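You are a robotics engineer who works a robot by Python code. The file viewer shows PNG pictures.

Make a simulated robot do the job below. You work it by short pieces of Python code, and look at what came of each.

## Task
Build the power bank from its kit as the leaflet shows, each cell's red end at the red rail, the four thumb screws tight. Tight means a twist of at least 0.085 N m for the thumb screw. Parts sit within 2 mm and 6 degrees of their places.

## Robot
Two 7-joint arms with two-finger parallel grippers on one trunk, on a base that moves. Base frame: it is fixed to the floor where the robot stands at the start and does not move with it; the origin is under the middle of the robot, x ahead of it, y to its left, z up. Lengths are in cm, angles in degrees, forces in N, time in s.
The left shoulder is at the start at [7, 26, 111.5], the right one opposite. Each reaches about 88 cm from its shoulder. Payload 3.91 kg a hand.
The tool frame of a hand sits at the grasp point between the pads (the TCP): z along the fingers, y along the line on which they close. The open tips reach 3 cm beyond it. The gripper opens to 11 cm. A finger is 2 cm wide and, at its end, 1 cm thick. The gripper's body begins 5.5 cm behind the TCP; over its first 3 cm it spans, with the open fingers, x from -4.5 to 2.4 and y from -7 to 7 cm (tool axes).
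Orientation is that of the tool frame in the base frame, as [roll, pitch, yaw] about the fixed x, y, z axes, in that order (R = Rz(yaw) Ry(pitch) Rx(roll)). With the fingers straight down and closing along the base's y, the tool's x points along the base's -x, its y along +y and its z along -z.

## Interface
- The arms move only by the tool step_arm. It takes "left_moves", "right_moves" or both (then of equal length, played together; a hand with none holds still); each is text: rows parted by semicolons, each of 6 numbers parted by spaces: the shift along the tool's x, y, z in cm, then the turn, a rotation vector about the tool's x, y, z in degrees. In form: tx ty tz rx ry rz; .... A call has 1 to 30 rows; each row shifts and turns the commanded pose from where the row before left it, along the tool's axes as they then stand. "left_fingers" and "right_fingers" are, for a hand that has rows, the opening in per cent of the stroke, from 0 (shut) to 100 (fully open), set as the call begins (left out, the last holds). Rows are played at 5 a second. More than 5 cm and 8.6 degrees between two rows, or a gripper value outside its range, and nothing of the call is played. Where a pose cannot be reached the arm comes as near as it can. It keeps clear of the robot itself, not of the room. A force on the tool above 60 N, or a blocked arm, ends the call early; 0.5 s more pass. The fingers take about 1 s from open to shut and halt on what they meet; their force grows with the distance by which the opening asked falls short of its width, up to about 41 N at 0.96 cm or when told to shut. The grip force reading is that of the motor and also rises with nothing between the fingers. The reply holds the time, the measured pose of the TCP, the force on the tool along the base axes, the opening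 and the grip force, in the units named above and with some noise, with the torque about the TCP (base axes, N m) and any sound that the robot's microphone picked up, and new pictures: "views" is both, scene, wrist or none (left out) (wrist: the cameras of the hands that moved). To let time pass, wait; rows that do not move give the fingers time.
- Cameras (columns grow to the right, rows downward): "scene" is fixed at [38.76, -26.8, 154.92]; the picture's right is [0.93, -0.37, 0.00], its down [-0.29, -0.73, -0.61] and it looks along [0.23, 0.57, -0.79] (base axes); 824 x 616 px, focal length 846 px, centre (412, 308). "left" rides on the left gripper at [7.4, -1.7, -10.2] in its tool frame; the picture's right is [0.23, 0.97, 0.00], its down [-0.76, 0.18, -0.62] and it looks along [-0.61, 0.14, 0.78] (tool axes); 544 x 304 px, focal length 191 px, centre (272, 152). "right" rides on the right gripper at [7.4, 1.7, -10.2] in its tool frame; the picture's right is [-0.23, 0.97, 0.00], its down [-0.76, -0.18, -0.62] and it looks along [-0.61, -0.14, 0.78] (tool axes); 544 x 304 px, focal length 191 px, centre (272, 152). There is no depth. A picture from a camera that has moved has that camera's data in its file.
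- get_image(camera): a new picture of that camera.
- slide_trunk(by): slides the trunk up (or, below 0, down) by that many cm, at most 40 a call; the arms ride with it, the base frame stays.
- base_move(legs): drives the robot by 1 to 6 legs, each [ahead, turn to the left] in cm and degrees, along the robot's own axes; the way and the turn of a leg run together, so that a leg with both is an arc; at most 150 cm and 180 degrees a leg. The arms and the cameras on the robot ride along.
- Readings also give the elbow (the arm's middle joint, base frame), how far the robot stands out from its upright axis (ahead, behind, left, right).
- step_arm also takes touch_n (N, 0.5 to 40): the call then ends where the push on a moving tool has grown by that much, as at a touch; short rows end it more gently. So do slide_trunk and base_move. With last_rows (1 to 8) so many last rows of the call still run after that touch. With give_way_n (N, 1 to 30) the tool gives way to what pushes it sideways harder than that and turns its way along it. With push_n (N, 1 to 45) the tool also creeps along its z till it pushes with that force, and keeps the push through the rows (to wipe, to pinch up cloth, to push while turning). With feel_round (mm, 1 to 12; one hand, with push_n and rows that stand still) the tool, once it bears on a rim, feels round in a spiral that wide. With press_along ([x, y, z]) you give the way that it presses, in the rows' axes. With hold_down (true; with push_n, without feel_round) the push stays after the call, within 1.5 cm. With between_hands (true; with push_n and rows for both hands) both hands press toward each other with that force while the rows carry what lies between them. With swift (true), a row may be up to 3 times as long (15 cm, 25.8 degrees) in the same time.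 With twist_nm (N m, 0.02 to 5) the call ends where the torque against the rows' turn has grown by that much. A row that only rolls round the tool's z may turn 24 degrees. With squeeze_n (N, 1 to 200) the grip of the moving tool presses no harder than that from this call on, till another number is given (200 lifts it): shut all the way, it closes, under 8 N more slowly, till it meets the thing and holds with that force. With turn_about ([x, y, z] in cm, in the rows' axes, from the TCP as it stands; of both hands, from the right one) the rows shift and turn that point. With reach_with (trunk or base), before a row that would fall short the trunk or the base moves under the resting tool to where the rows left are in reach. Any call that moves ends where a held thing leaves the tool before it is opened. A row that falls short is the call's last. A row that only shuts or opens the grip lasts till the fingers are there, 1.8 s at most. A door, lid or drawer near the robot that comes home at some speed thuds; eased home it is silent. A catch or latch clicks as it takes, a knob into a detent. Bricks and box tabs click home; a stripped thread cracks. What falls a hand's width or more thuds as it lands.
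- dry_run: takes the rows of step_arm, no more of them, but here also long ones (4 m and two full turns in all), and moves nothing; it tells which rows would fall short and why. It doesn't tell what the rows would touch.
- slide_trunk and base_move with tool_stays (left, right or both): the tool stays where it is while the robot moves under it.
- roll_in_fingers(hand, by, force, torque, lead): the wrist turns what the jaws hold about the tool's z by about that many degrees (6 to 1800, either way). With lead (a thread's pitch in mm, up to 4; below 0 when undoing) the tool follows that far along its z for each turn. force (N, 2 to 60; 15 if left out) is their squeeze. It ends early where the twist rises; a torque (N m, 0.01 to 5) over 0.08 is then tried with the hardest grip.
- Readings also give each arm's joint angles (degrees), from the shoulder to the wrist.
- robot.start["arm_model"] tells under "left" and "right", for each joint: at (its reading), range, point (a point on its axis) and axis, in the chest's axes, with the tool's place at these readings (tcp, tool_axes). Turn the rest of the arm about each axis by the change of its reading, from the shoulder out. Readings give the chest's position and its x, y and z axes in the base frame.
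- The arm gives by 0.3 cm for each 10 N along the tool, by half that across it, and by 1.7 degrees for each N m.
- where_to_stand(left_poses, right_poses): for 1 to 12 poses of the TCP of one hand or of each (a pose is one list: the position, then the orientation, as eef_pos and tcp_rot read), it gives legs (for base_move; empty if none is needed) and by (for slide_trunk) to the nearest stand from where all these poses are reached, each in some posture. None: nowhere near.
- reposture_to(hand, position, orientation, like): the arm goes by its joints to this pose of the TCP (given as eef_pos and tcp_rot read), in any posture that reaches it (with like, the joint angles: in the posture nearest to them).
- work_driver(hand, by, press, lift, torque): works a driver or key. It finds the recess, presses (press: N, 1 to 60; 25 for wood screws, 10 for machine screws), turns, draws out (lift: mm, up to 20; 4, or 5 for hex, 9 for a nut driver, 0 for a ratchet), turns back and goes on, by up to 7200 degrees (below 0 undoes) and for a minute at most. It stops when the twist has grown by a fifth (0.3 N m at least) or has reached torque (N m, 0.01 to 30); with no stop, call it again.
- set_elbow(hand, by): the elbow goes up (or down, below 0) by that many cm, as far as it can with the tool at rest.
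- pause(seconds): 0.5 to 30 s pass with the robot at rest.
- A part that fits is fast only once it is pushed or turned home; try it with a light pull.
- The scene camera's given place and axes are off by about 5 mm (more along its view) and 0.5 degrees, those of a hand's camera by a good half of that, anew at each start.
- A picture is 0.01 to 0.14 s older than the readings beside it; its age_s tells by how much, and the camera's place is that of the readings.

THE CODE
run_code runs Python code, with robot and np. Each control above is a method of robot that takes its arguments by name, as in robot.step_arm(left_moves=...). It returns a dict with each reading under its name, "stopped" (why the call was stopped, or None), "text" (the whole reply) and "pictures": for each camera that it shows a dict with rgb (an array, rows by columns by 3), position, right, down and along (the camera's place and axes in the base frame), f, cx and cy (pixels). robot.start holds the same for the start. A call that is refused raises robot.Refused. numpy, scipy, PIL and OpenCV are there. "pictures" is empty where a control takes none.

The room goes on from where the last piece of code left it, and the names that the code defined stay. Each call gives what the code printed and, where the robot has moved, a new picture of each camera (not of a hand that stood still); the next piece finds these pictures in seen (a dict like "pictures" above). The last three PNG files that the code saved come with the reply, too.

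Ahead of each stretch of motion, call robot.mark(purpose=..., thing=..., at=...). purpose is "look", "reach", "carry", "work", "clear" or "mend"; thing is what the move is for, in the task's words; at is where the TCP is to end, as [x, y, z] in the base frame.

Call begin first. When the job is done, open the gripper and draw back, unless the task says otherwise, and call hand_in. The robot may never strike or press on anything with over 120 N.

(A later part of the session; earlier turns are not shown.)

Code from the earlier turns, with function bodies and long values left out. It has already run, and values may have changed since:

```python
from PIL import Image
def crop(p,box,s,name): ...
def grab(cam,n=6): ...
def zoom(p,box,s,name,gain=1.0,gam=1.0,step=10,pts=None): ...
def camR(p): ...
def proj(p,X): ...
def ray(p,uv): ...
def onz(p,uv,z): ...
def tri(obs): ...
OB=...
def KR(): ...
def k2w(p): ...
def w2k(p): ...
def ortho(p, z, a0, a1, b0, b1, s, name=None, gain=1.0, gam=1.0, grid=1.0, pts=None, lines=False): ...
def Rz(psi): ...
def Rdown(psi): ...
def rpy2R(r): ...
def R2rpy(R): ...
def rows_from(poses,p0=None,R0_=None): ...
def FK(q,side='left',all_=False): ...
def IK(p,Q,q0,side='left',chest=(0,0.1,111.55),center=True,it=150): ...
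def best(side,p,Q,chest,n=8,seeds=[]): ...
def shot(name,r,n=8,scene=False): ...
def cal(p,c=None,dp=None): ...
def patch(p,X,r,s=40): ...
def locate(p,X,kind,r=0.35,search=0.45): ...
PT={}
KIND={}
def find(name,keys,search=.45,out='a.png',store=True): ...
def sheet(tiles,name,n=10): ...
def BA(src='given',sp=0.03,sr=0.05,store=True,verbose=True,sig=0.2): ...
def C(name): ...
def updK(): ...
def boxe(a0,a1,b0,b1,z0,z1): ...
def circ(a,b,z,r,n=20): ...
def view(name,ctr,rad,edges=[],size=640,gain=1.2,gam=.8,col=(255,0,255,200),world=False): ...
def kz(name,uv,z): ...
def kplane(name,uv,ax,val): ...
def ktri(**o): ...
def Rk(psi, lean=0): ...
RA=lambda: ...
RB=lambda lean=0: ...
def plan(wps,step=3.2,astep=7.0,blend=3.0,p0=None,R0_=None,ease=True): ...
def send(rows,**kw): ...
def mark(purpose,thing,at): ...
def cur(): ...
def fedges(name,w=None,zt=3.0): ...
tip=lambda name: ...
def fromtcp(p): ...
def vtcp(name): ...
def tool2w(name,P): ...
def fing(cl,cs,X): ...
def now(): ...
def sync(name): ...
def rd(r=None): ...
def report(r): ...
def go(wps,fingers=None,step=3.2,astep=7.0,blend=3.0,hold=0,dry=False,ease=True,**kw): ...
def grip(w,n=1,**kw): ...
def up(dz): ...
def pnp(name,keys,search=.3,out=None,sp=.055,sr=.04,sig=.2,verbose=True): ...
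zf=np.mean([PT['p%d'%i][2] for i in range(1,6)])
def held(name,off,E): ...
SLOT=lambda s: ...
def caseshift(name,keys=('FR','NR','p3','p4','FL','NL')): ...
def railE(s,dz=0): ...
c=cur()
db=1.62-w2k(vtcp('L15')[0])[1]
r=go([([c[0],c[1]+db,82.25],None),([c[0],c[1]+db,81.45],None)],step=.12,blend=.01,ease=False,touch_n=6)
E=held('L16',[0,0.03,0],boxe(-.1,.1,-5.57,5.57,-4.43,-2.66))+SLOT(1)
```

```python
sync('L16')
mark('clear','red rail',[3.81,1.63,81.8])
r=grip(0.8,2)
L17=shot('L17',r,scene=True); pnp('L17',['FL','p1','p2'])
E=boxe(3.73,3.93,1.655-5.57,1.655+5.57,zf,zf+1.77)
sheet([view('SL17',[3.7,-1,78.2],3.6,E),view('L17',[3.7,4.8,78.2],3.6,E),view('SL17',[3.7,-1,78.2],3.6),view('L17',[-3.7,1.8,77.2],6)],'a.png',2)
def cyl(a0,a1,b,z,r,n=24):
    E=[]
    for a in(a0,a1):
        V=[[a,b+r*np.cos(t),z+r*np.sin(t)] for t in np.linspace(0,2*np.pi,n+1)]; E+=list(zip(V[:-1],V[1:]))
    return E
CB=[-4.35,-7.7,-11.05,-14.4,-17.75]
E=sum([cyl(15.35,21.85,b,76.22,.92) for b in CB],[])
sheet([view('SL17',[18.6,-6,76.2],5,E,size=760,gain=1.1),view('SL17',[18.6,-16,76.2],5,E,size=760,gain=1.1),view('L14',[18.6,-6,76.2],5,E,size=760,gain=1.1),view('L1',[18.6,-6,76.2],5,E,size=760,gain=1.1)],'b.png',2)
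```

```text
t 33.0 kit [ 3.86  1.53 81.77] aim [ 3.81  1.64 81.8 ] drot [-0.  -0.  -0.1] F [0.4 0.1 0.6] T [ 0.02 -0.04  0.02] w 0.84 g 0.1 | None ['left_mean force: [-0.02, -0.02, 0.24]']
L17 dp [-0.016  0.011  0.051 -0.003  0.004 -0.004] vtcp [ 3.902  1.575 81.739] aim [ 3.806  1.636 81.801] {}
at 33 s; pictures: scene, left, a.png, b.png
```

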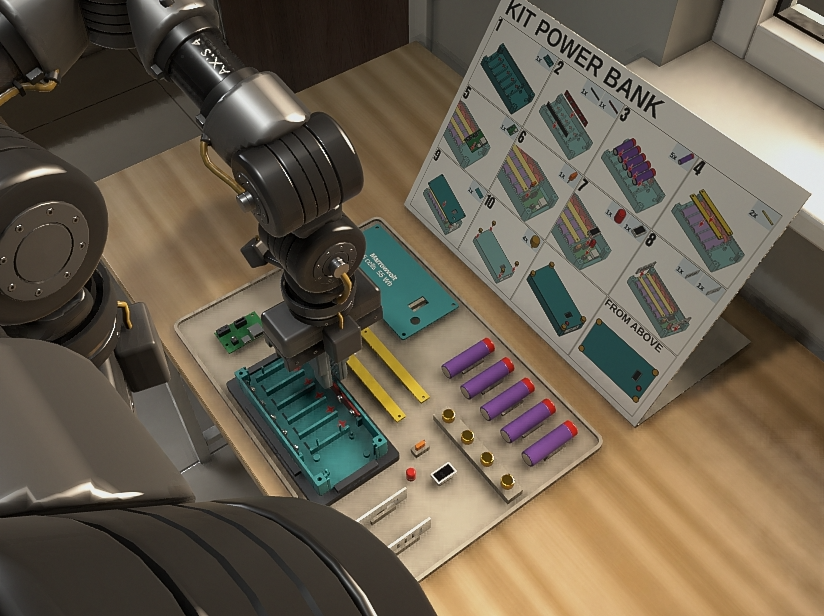

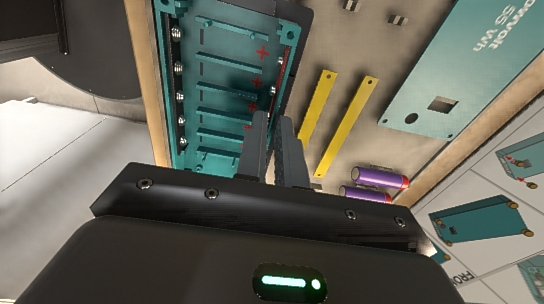

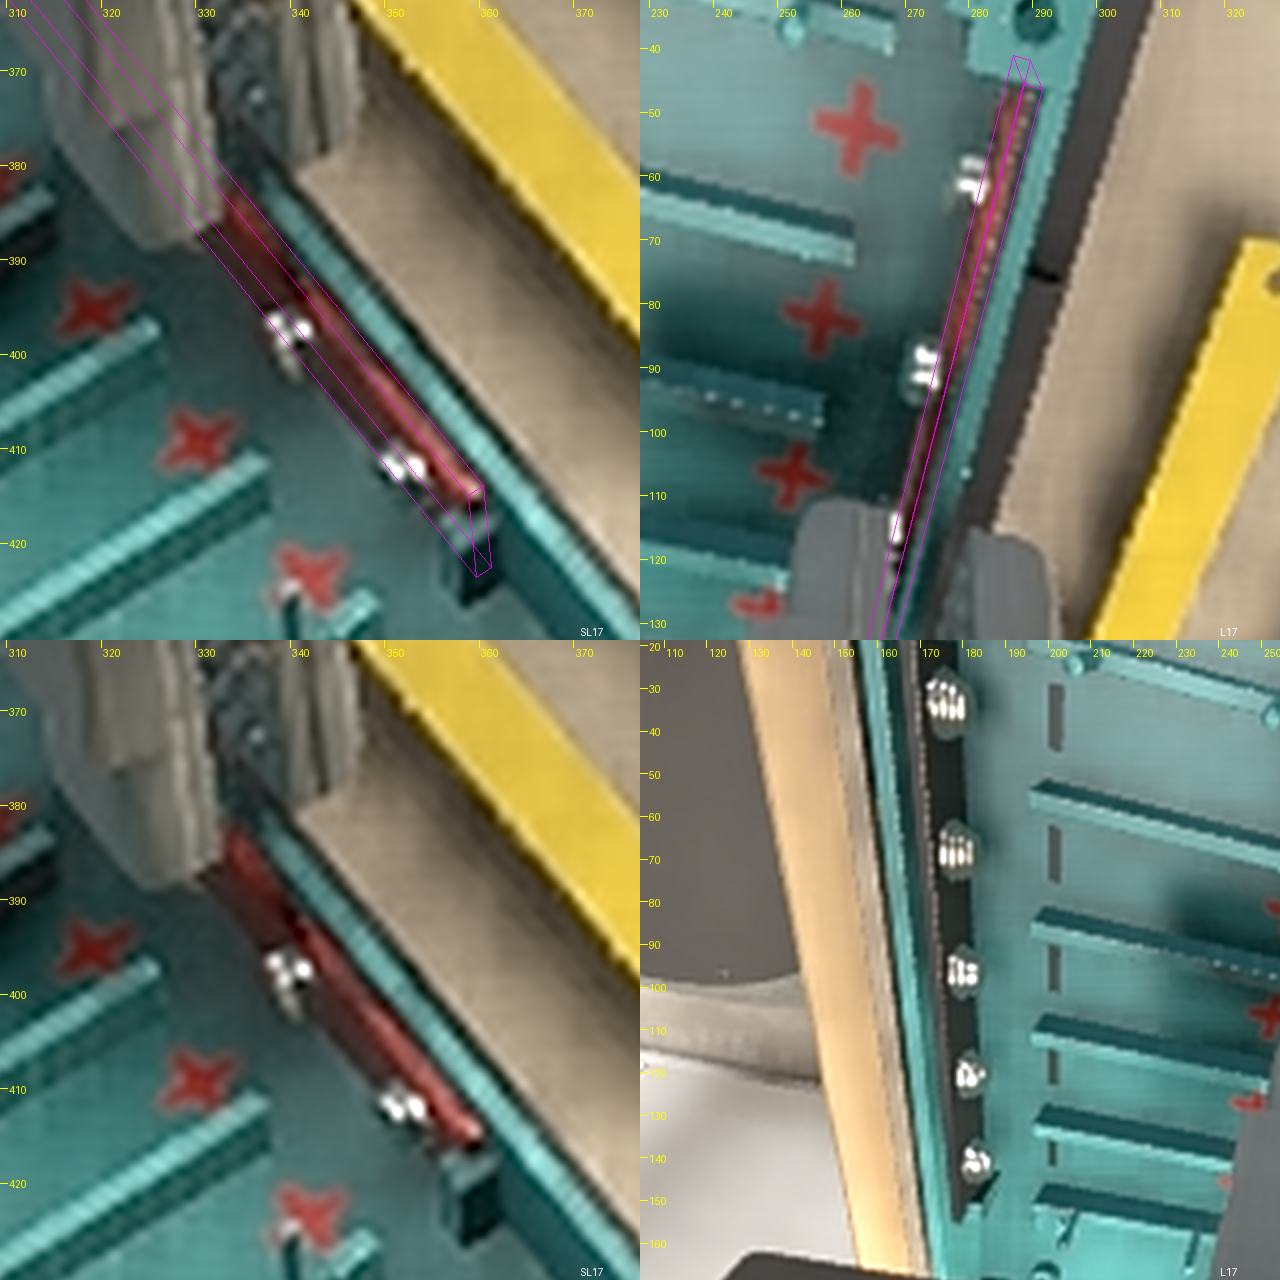

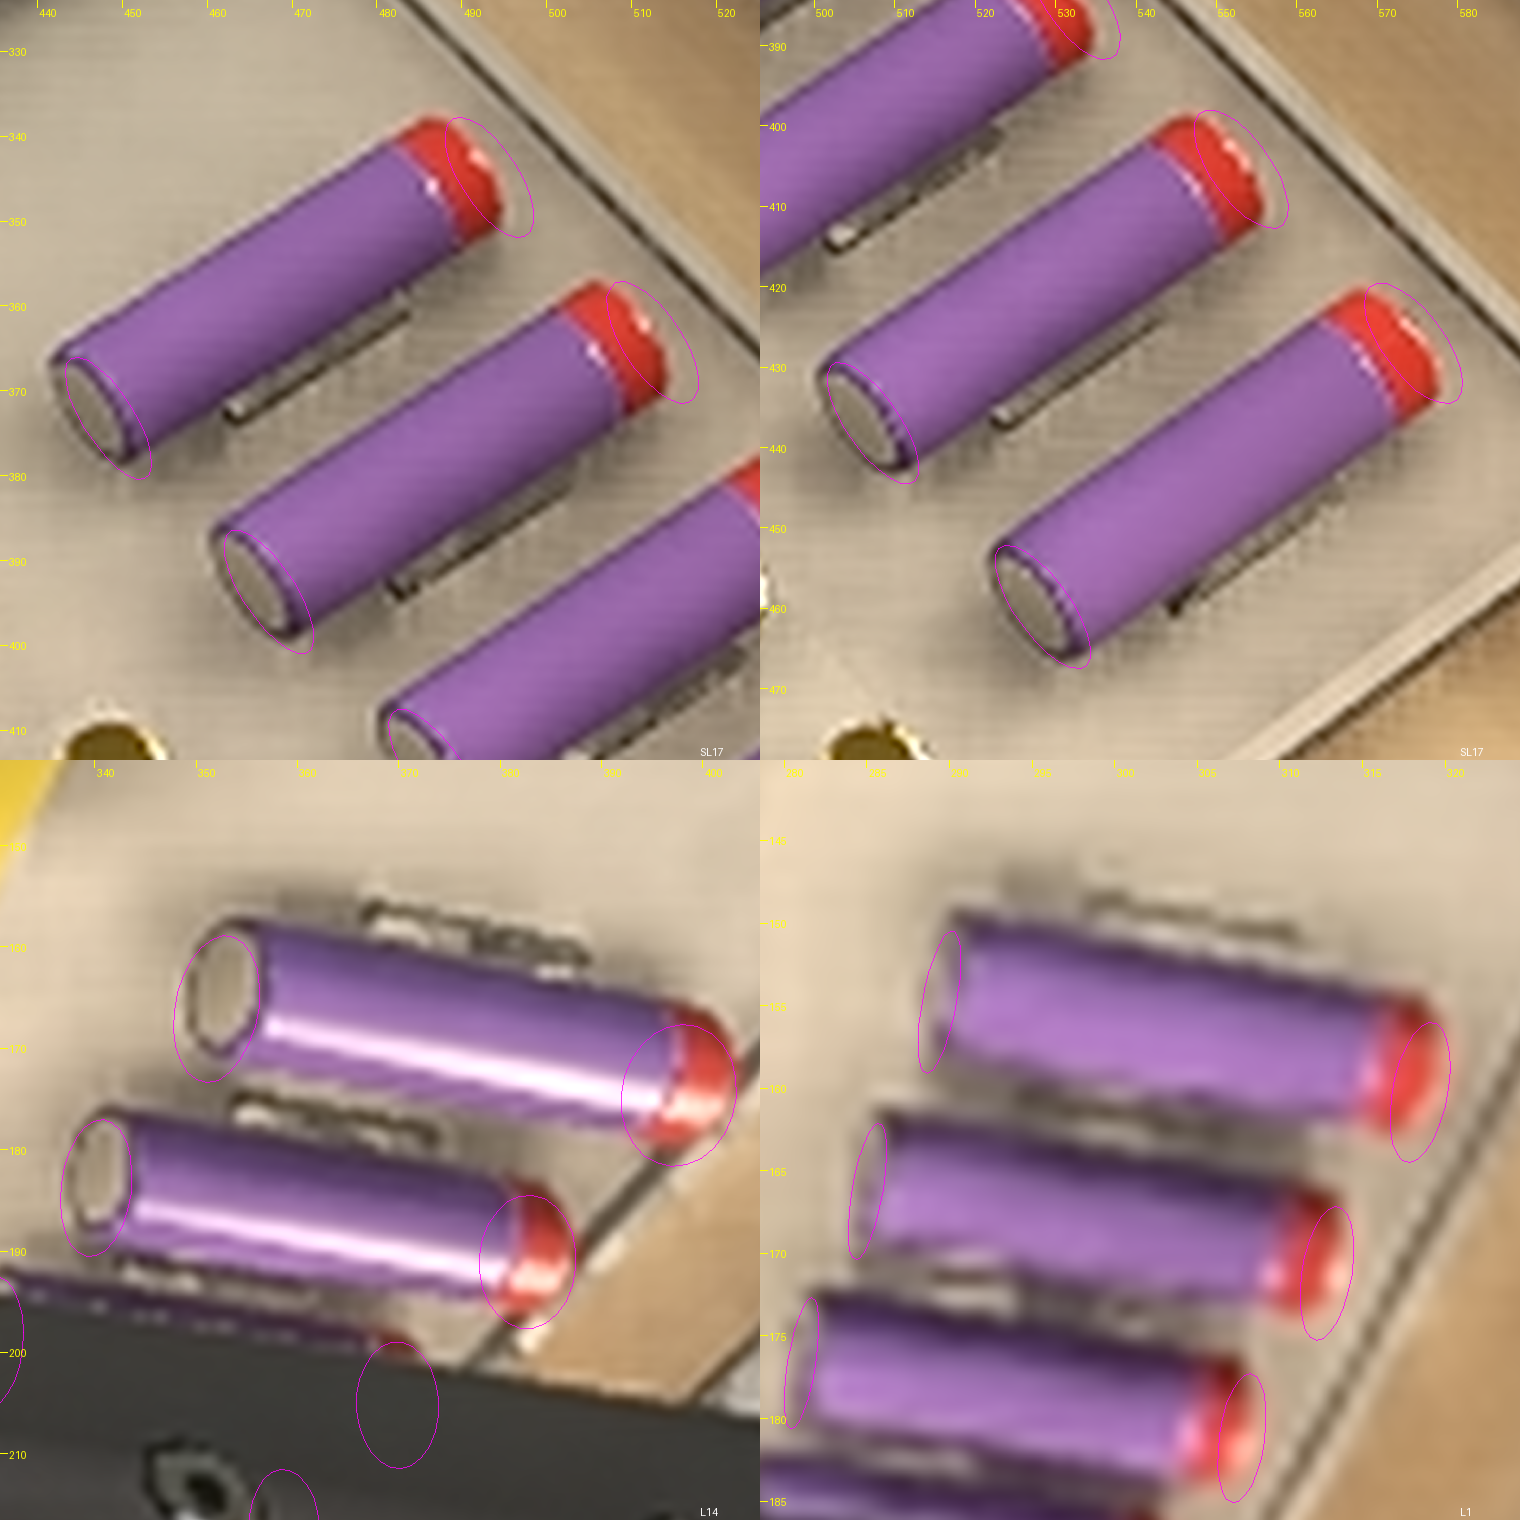

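```python
for k in OB:
    for n in('L12','L13','L14','L15','L16','L17'): OB[k].pop(n,None)
i1=ortho(C('L17'),zf+.92,-4.6,4.6,-5,8.5,75,None,1.3,.75,grid=.5,lines=True)
i2=ortho(C('L11'),zf+.92,-4.6,4.6,-5,8.5,75,None,1.3,.75,grid=.5,lines=True)
Image.fromarray(np.vstack([i1,i2])).save('a.png')
sync('L17'); c=cur()
for b in(-4.05,-10.8,-14.2,-17.6):
    go([([c[0],c[1],84],None),([18.52,b,83.5],None),([18.52,b,79.68],None)],dry=True)
```

```text
DRY 9 every row is in reach
DRY 10 every row is in reach
DRY 11 every row is in reach
DRY 12 every row is in reach
at 33 s; pictures: scene, a.png
```

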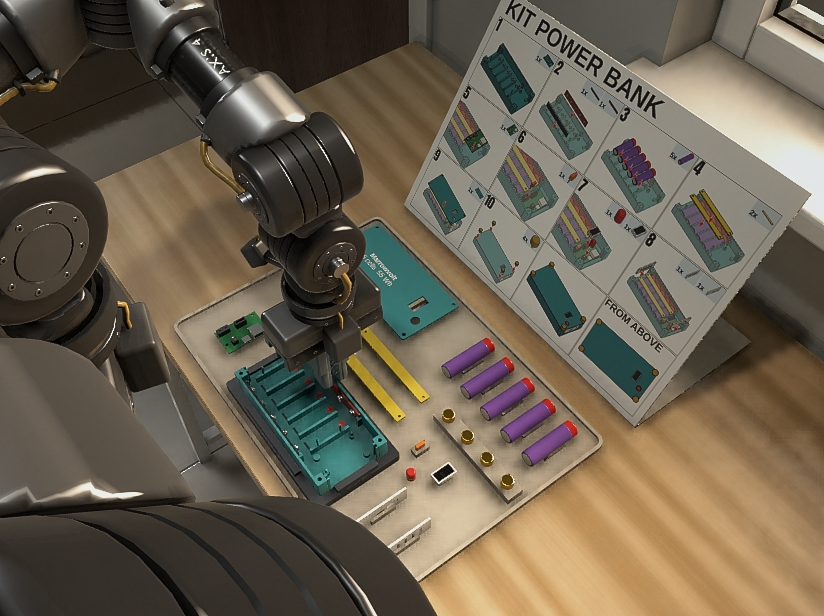

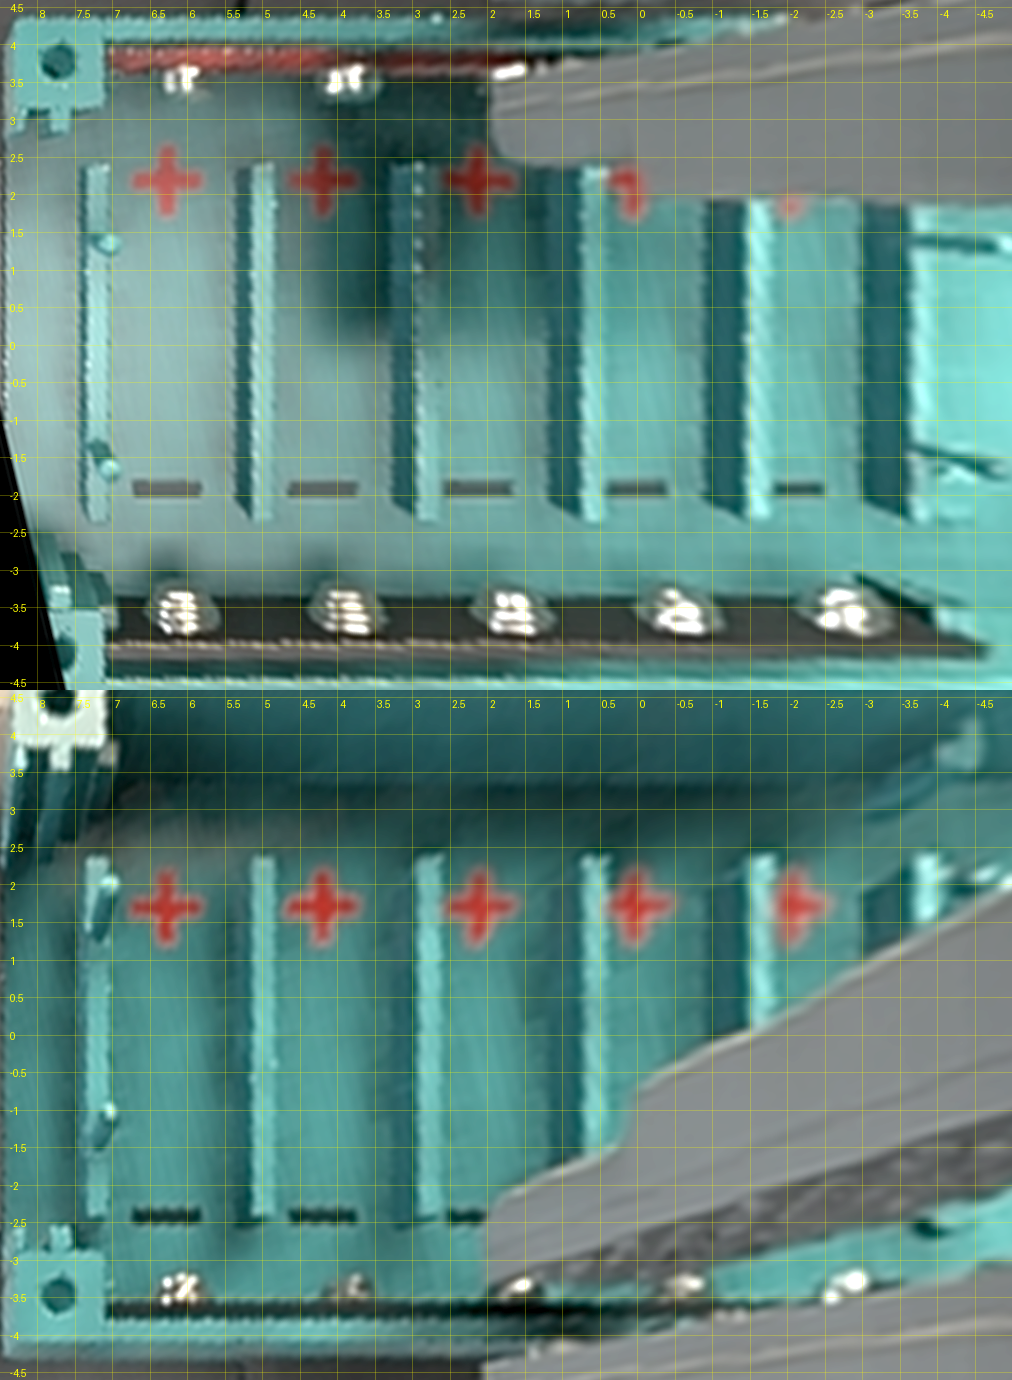

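```python
mark('reach','first cell',[18.52,-4.05,79.75])
r=go([([c[0],c[1],84],None),([18.52,-4.05,83.3],None),([18.52,-4.05,79.9],RA())],fingers=7.4,blend=2.2,hold=1)
L18=shot('L18',r,scene=True); pnp('L18',['s1R','s2R','lidNR','lidBtn'],out='b.png')
CB=[-4.05,-7.43,-10.8,-14.2,-17.6]
E=[tuple(k2w(e)) for e in sum([cyl(15.33,21.71,b,76.17,.9) for b in CB],[])]
sheet([view('L18',tool2w('L18',[0,0,3]),5.5,fedges('L18')+E,world=True,size=760),view('SL18',tool2w('L18',[0,0,3]),5.5,fedges('L18')+E,world=True,size=760)],'a.png',2)
print(r['left_joint angles'])
```

```text
t 35.3 kit [18.36 -3.86 79.82] aim [18.52 -4.05 79.9 ] drot [-0.  -0.  -0.1] F [-0.   0.3 -0.3] T [0.   0.   0.01] w 7.43 g 0.1 | None []
L18 dp [ 0.045 -0.065  0.014 -0.013 -0.005 -0.037] vtcp [18.366 -3.889 79.921] aim [18.52 -4.05 79.9 ] {'s1R': (np.float64(-0.4), np.float64(-0.5)), 'lidNR': (np.float64(0.7), np.float64(9.2))}
[96.8, 13.1, -123.7, 60.5, -64.4, 21.2, 64.6]
at 35 s; pictures: scene, left, b.png, a.png
```

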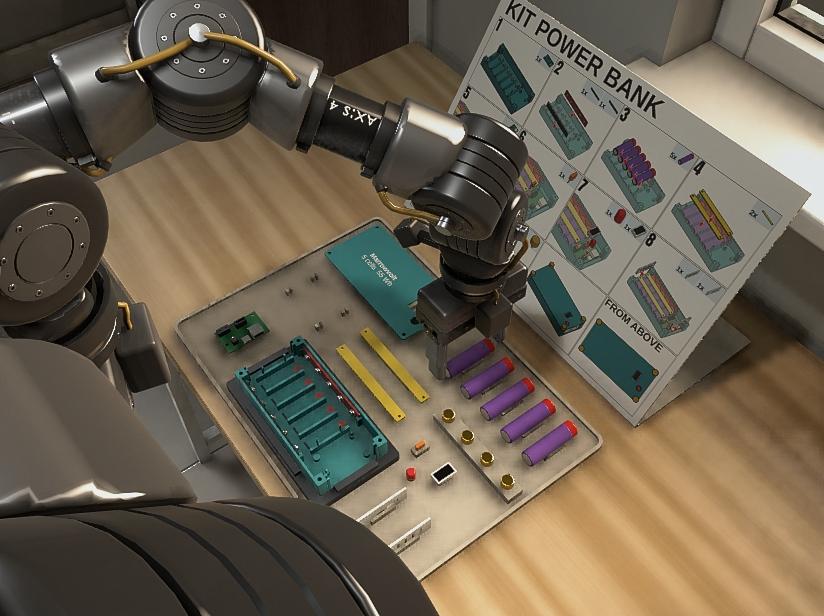

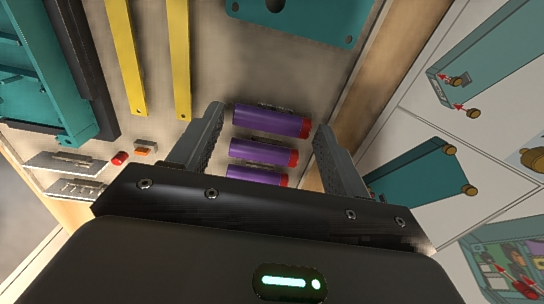

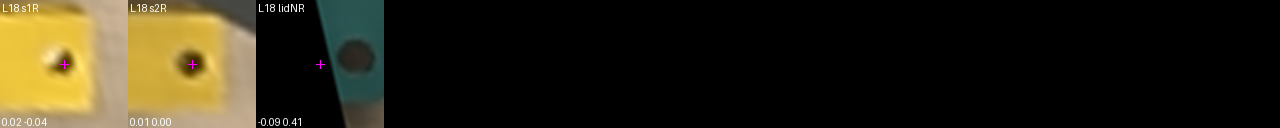

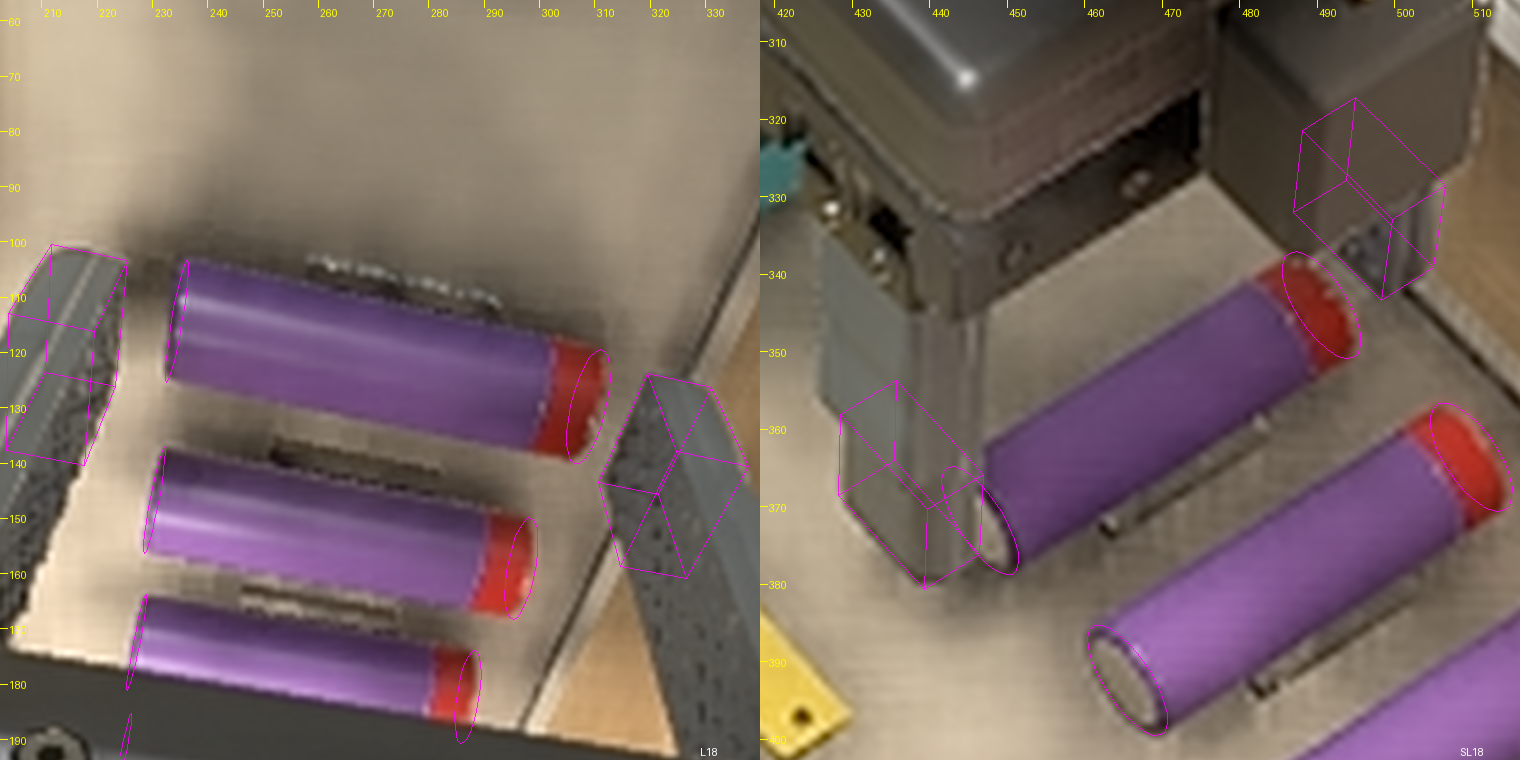

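```python
for k in OB: OB[k].pop('L18',None)
for i in range(1,6):
    PT['m%d'%i]=PT['p%d'%i]+KR()@[-4.335,0,0]; KIND['m%d'%i]=('dark',.62)
sync('L18')
r=go([([18.5,-4.05,79.7],RA())])
r=grip(0,squeeze_n=25)
L19=shot('L19',r); pnp('L19',['s1R','s2R'])
mark('carry','first cell',[0.06,-2.8,81.85])
c=cur(); ff=np.array([-.13,.13,0])
r=go([([c[0],c[1],84.8],None),(np.array([0.06,-2.77,84.8])+ff,None),(np.array([0.06,-2.77,83.2])+ff,None)],blend=2.5,step=2.8,hold=1)
L20=shot('L20',r,scene=True); pnp('L20',['p2','p3','p4','m3','m4'],out='b.png')
E=held('L20',[0,0,0],cyl(-3.19,3.19,0,-3.53,.9))
sheet([view('L20',[0,-2.8,78.5],5.5,E,size=760),view('SL20',[0,-2.8,78.5],5.5,E,size=760)],'a.png',2)
```

```text
t 35.9 kit [18.59 -4.09 79.69] aim [18.5  -4.05 79.7 ] drot [-0.1  0.  -0.1] F [-0.1  0.5  0.2] T [ 0.   -0.02  0.01] w 7.43 g 0.0 | None []
t 36.9 kit [18.56 -4.11 79.79] aim [18.5  -4.05 79.7 ] drot [-0.1 -0.   0. ] F [-0.3 -0.   1.2] T [0.05 0.01 0.03] w 6.39 g 22.7 | None ['left_mean force: [-0.08, 0.06, 0.05]']
L19 dp [-0.079  0.023 -0.023  0.005  0.009 -0.006] vtcp [18.511 -4.057 79.74 ] aim [18.5  -4.05 79.7 ] {}
t 40.3 kit [ 0.14 -2.73 83.14] aim [-0.07 -2.64 83.2 ] drot [ 0.1  0.1 -0.1] F [ 0.4 -0.3  0.2] T [-0.03  0.02  0.02] w 6.39 g 22.7 | None []
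L20 dp [-0.006 -0.026 -0.037 -0.002  0.    -0.006] vtcp [ 0.112 -2.757 83.037] aim [-0.07 -2.64 83.2 ] {'p4': (np.float64(-0.3), np.float64(0.6)), 'm4': (np.float64(1.2), np.float64(-3.8))}
at 40 s; pictures: scene, left, b.png, a.png
```

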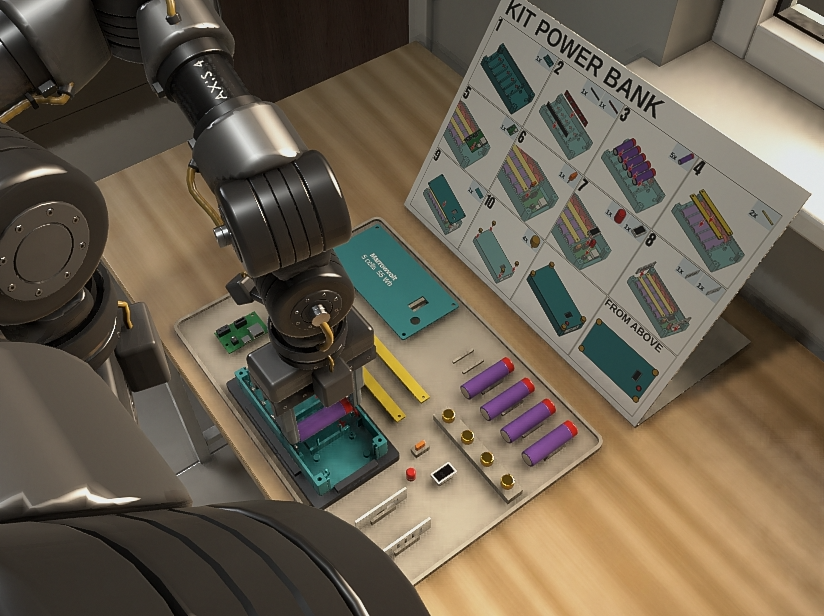

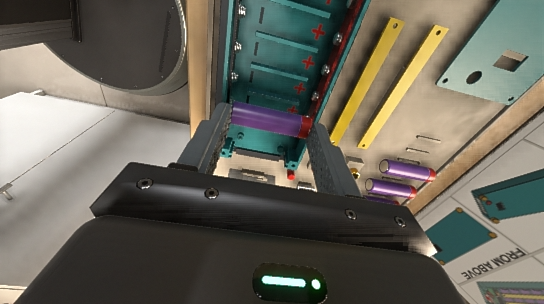

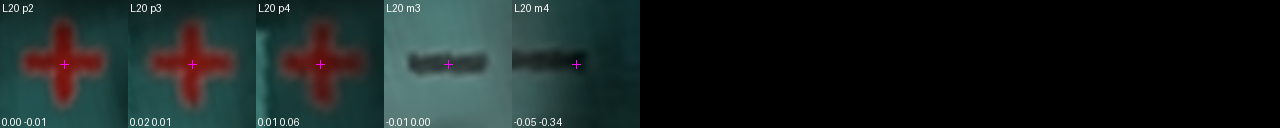

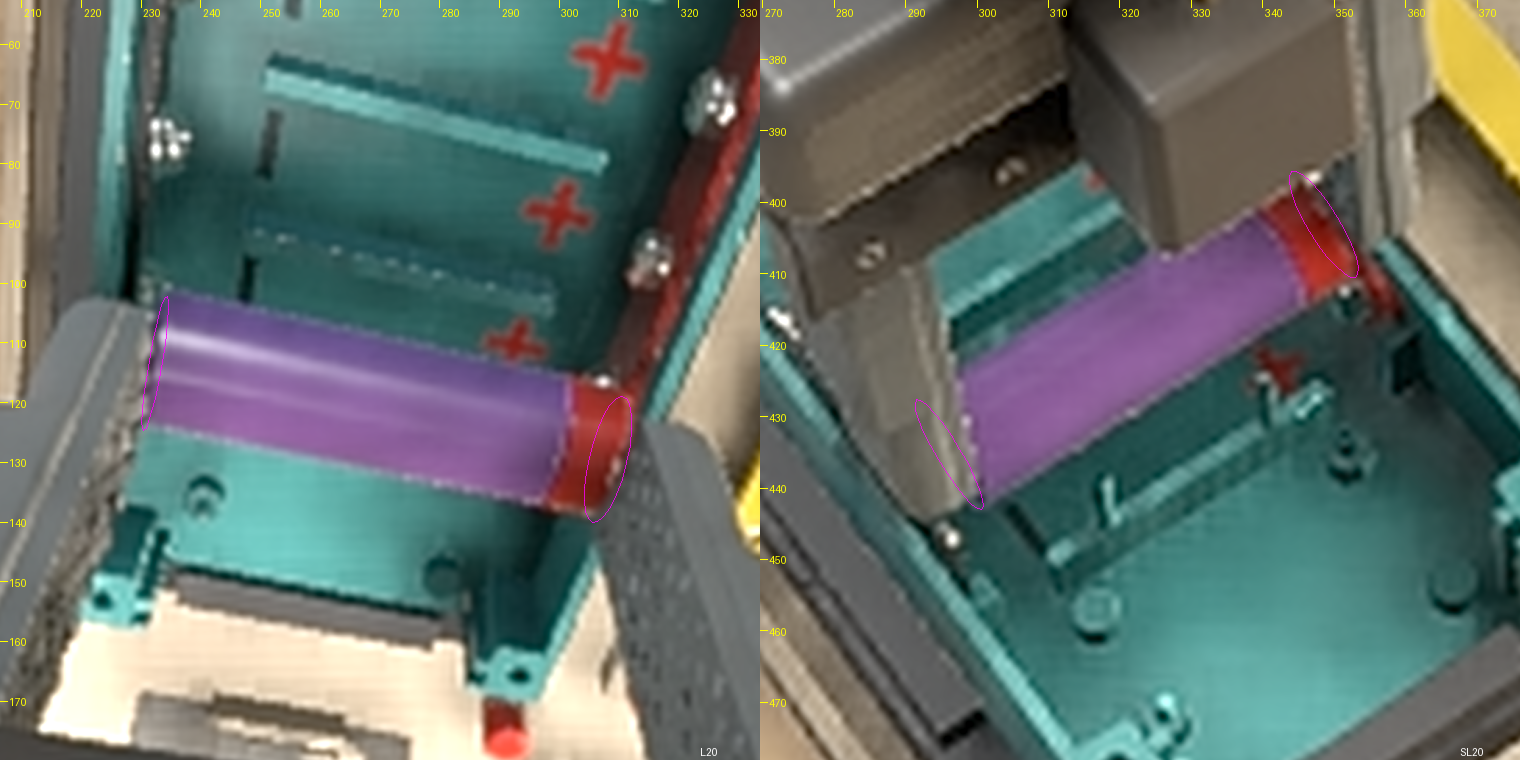

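```python
for k in OB: OB[k].pop('L20',None); OB[k].pop('L19',None)
pnp('L20',['p2','p3','m3','NR','FR'])
print(caseshift('SL18'))
ims=[ortho(C(n),zf+.9,a0,a0+2,0.5,7,150,None,1.3,.7,grid=.25,lines=True) for n,a0 in(('L17',2.4),('L20',2.4),('L20',-4.4),('L11',-4.4))]
Image.fromarray(np.vstack(ims)).save('a.png')
```

```text
L20 dp [-0.025 -0.022  0.032 -0.007  0.001 -0.012] vtcp [ 0.093 -2.749 83.108] aim [-0.07 -2.64 83.2 ] {'m3': (np.float64(0.4), np.float64(0.1))}
{'FR': array([0.027, 0.007]), 'NR': array([ 0.032, -0.015]), 'p3': array([0.021, 0.002]), 'p4': array([ 0.028, -0.006]), 'FL': array([ 0.01 , -0.001]), 'NL': array([ 0.008, -0.02 ])}
at 40 s; pictures: a.png
```

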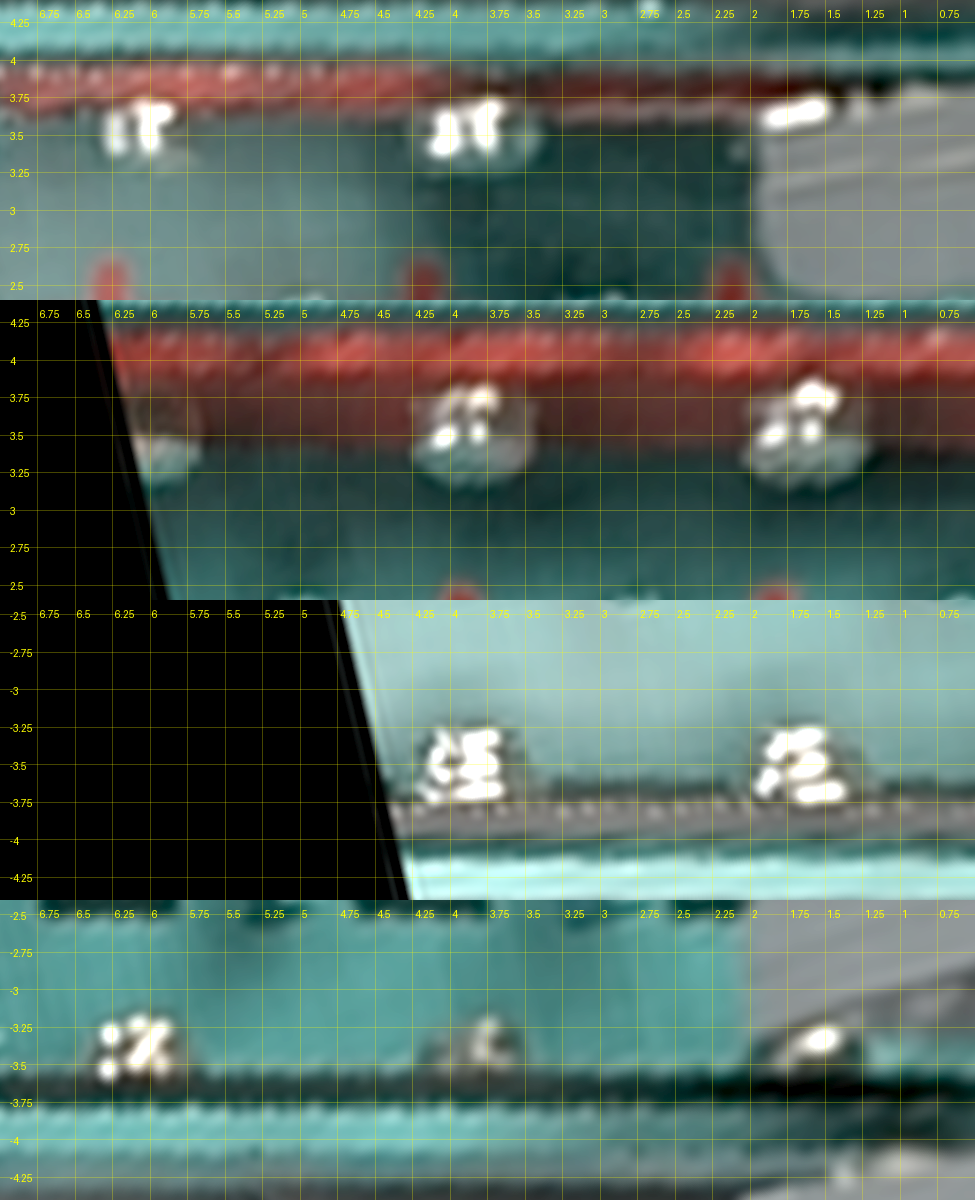

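```python
sync('L20')
r=go([([0.03,-2.82,82.6],RA()),([0.03,-2.82,81.6],None)],step=.25,blend=.1,ease=False,touch_n=4)
L21=shot('L21',r,scene=True); pnp('L21',['p2','p3','m3','NR','FR'])
E=held('L21',[0,0,0],cyl(-3.22,3.22,0.03,-3.55,.9))
sheet([view('L21',[0,-2.8,78],5.5,E,size=760),view('SL21',[0,-2.8,78],5.5,E,size=760)],'a.png',2)
```

```text
t 42.6 kit [ 0.16 -2.83 81.83] aim [ 0.03 -2.82 81.6 ] drot [ 0.1  0.1 -0.1] F [-1.   0.1  0.2] T [-0.01 -0.01 -0.01] w 6.39 g 22.4 | stopped in row 7 (left hand): the force on the tool changed by as much as was asked; the commanded pose now lies on the row's line, as far along as the tool got ["stopped in row 7 (left hand): the force on the tool changed by as much as was asked; the commanded pose now lies on the row's line, as far along as the tool got"]
L21 dp [-0.087  0.099  0.026  0.011  0.007 -0.025] vtcp [ 0.044 -2.736 81.783] aim [ 0.156 -2.828 81.83 ] {'m3': (np.float64(0.4), np.float64(-0.0))}
at 43 s; pictures: scene, left, a.png
```

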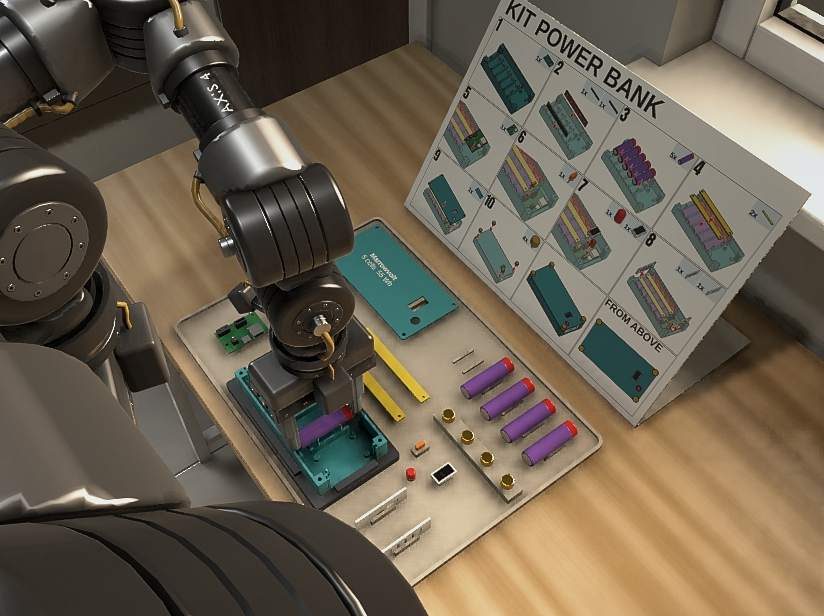

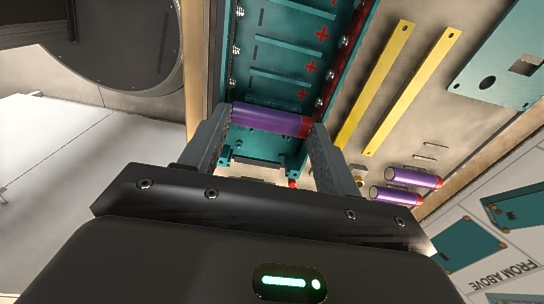

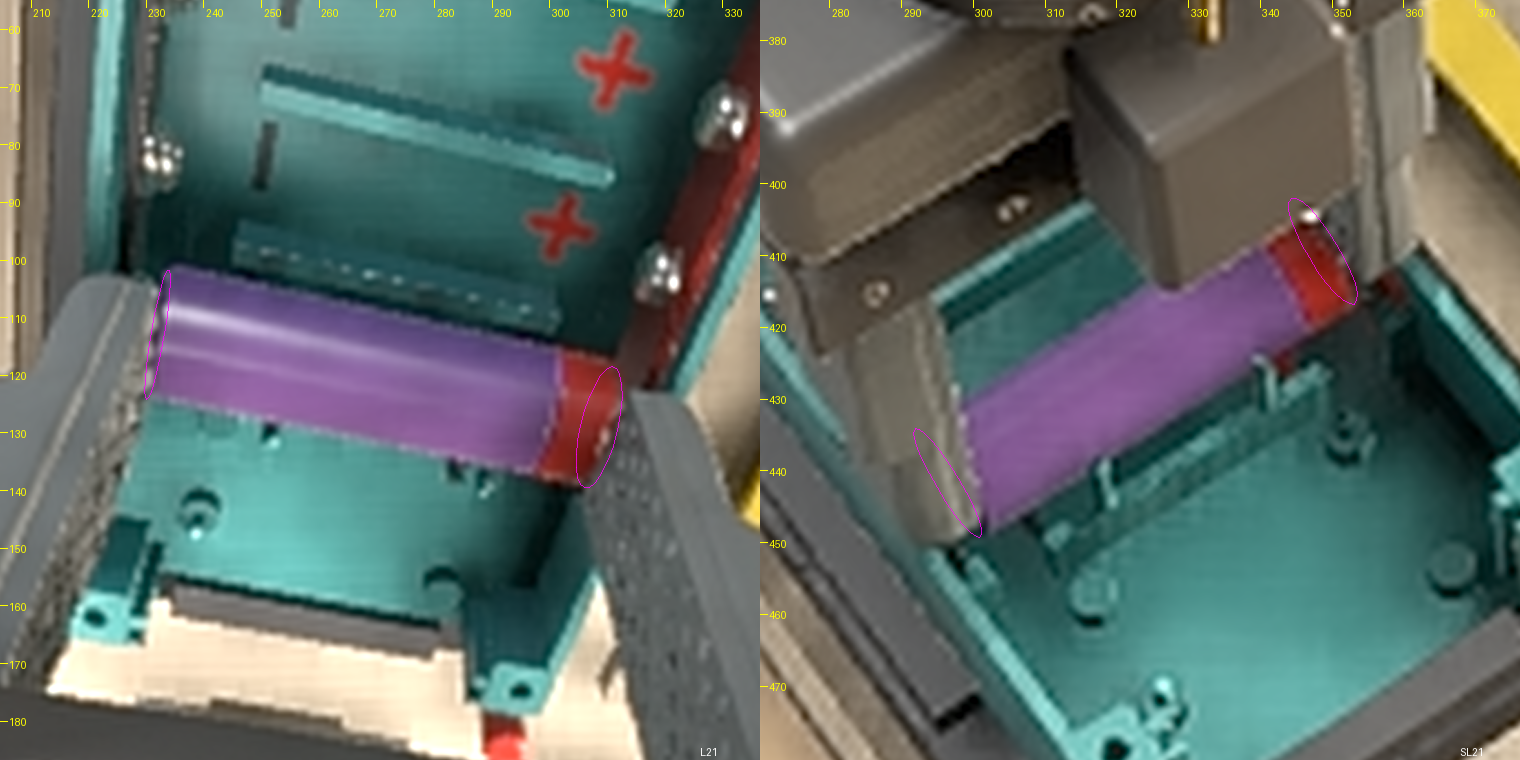

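```python
sync('L21')
mark('clear','first cell',[0.04,-2.75,81.8])
r=grip(7.4,1)
L22=shot('L22',r,scene=True); pnp('L22',['p2','p3','m3','NR','FR'])
E=cyl(-3.19,3.25,-2.8,zf+.9,.9)
sheet([view('L22',[0,-2.8,78],5.5,E,size=760),view('SL22',[0,-2.8,78],5.5,E,size=760)],'a.png',2)
```

```text
t 43.1 kit [-0.06 -2.92 81.84] aim [ 0.04 -2.74 81.78] drot [ 0.1  0.1 -0.1] F [-0.3  0.3  1. ] T [ 0.01 -0.   -0.04] w 7.36 g 0.1 | None ['left_mean force: [-0.63, -0.15, 1.03]']
L22 dp [-0.042  0.03   0.001  0.004  0.003 -0.02 ] vtcp [-0.017 -2.807 81.8  ] aim [ 0.044 -2.736 81.783] {'m3': (np.float64(0.5), np.float64(-0.0))}
at 43 s; pictures: scene, left, a.png
```

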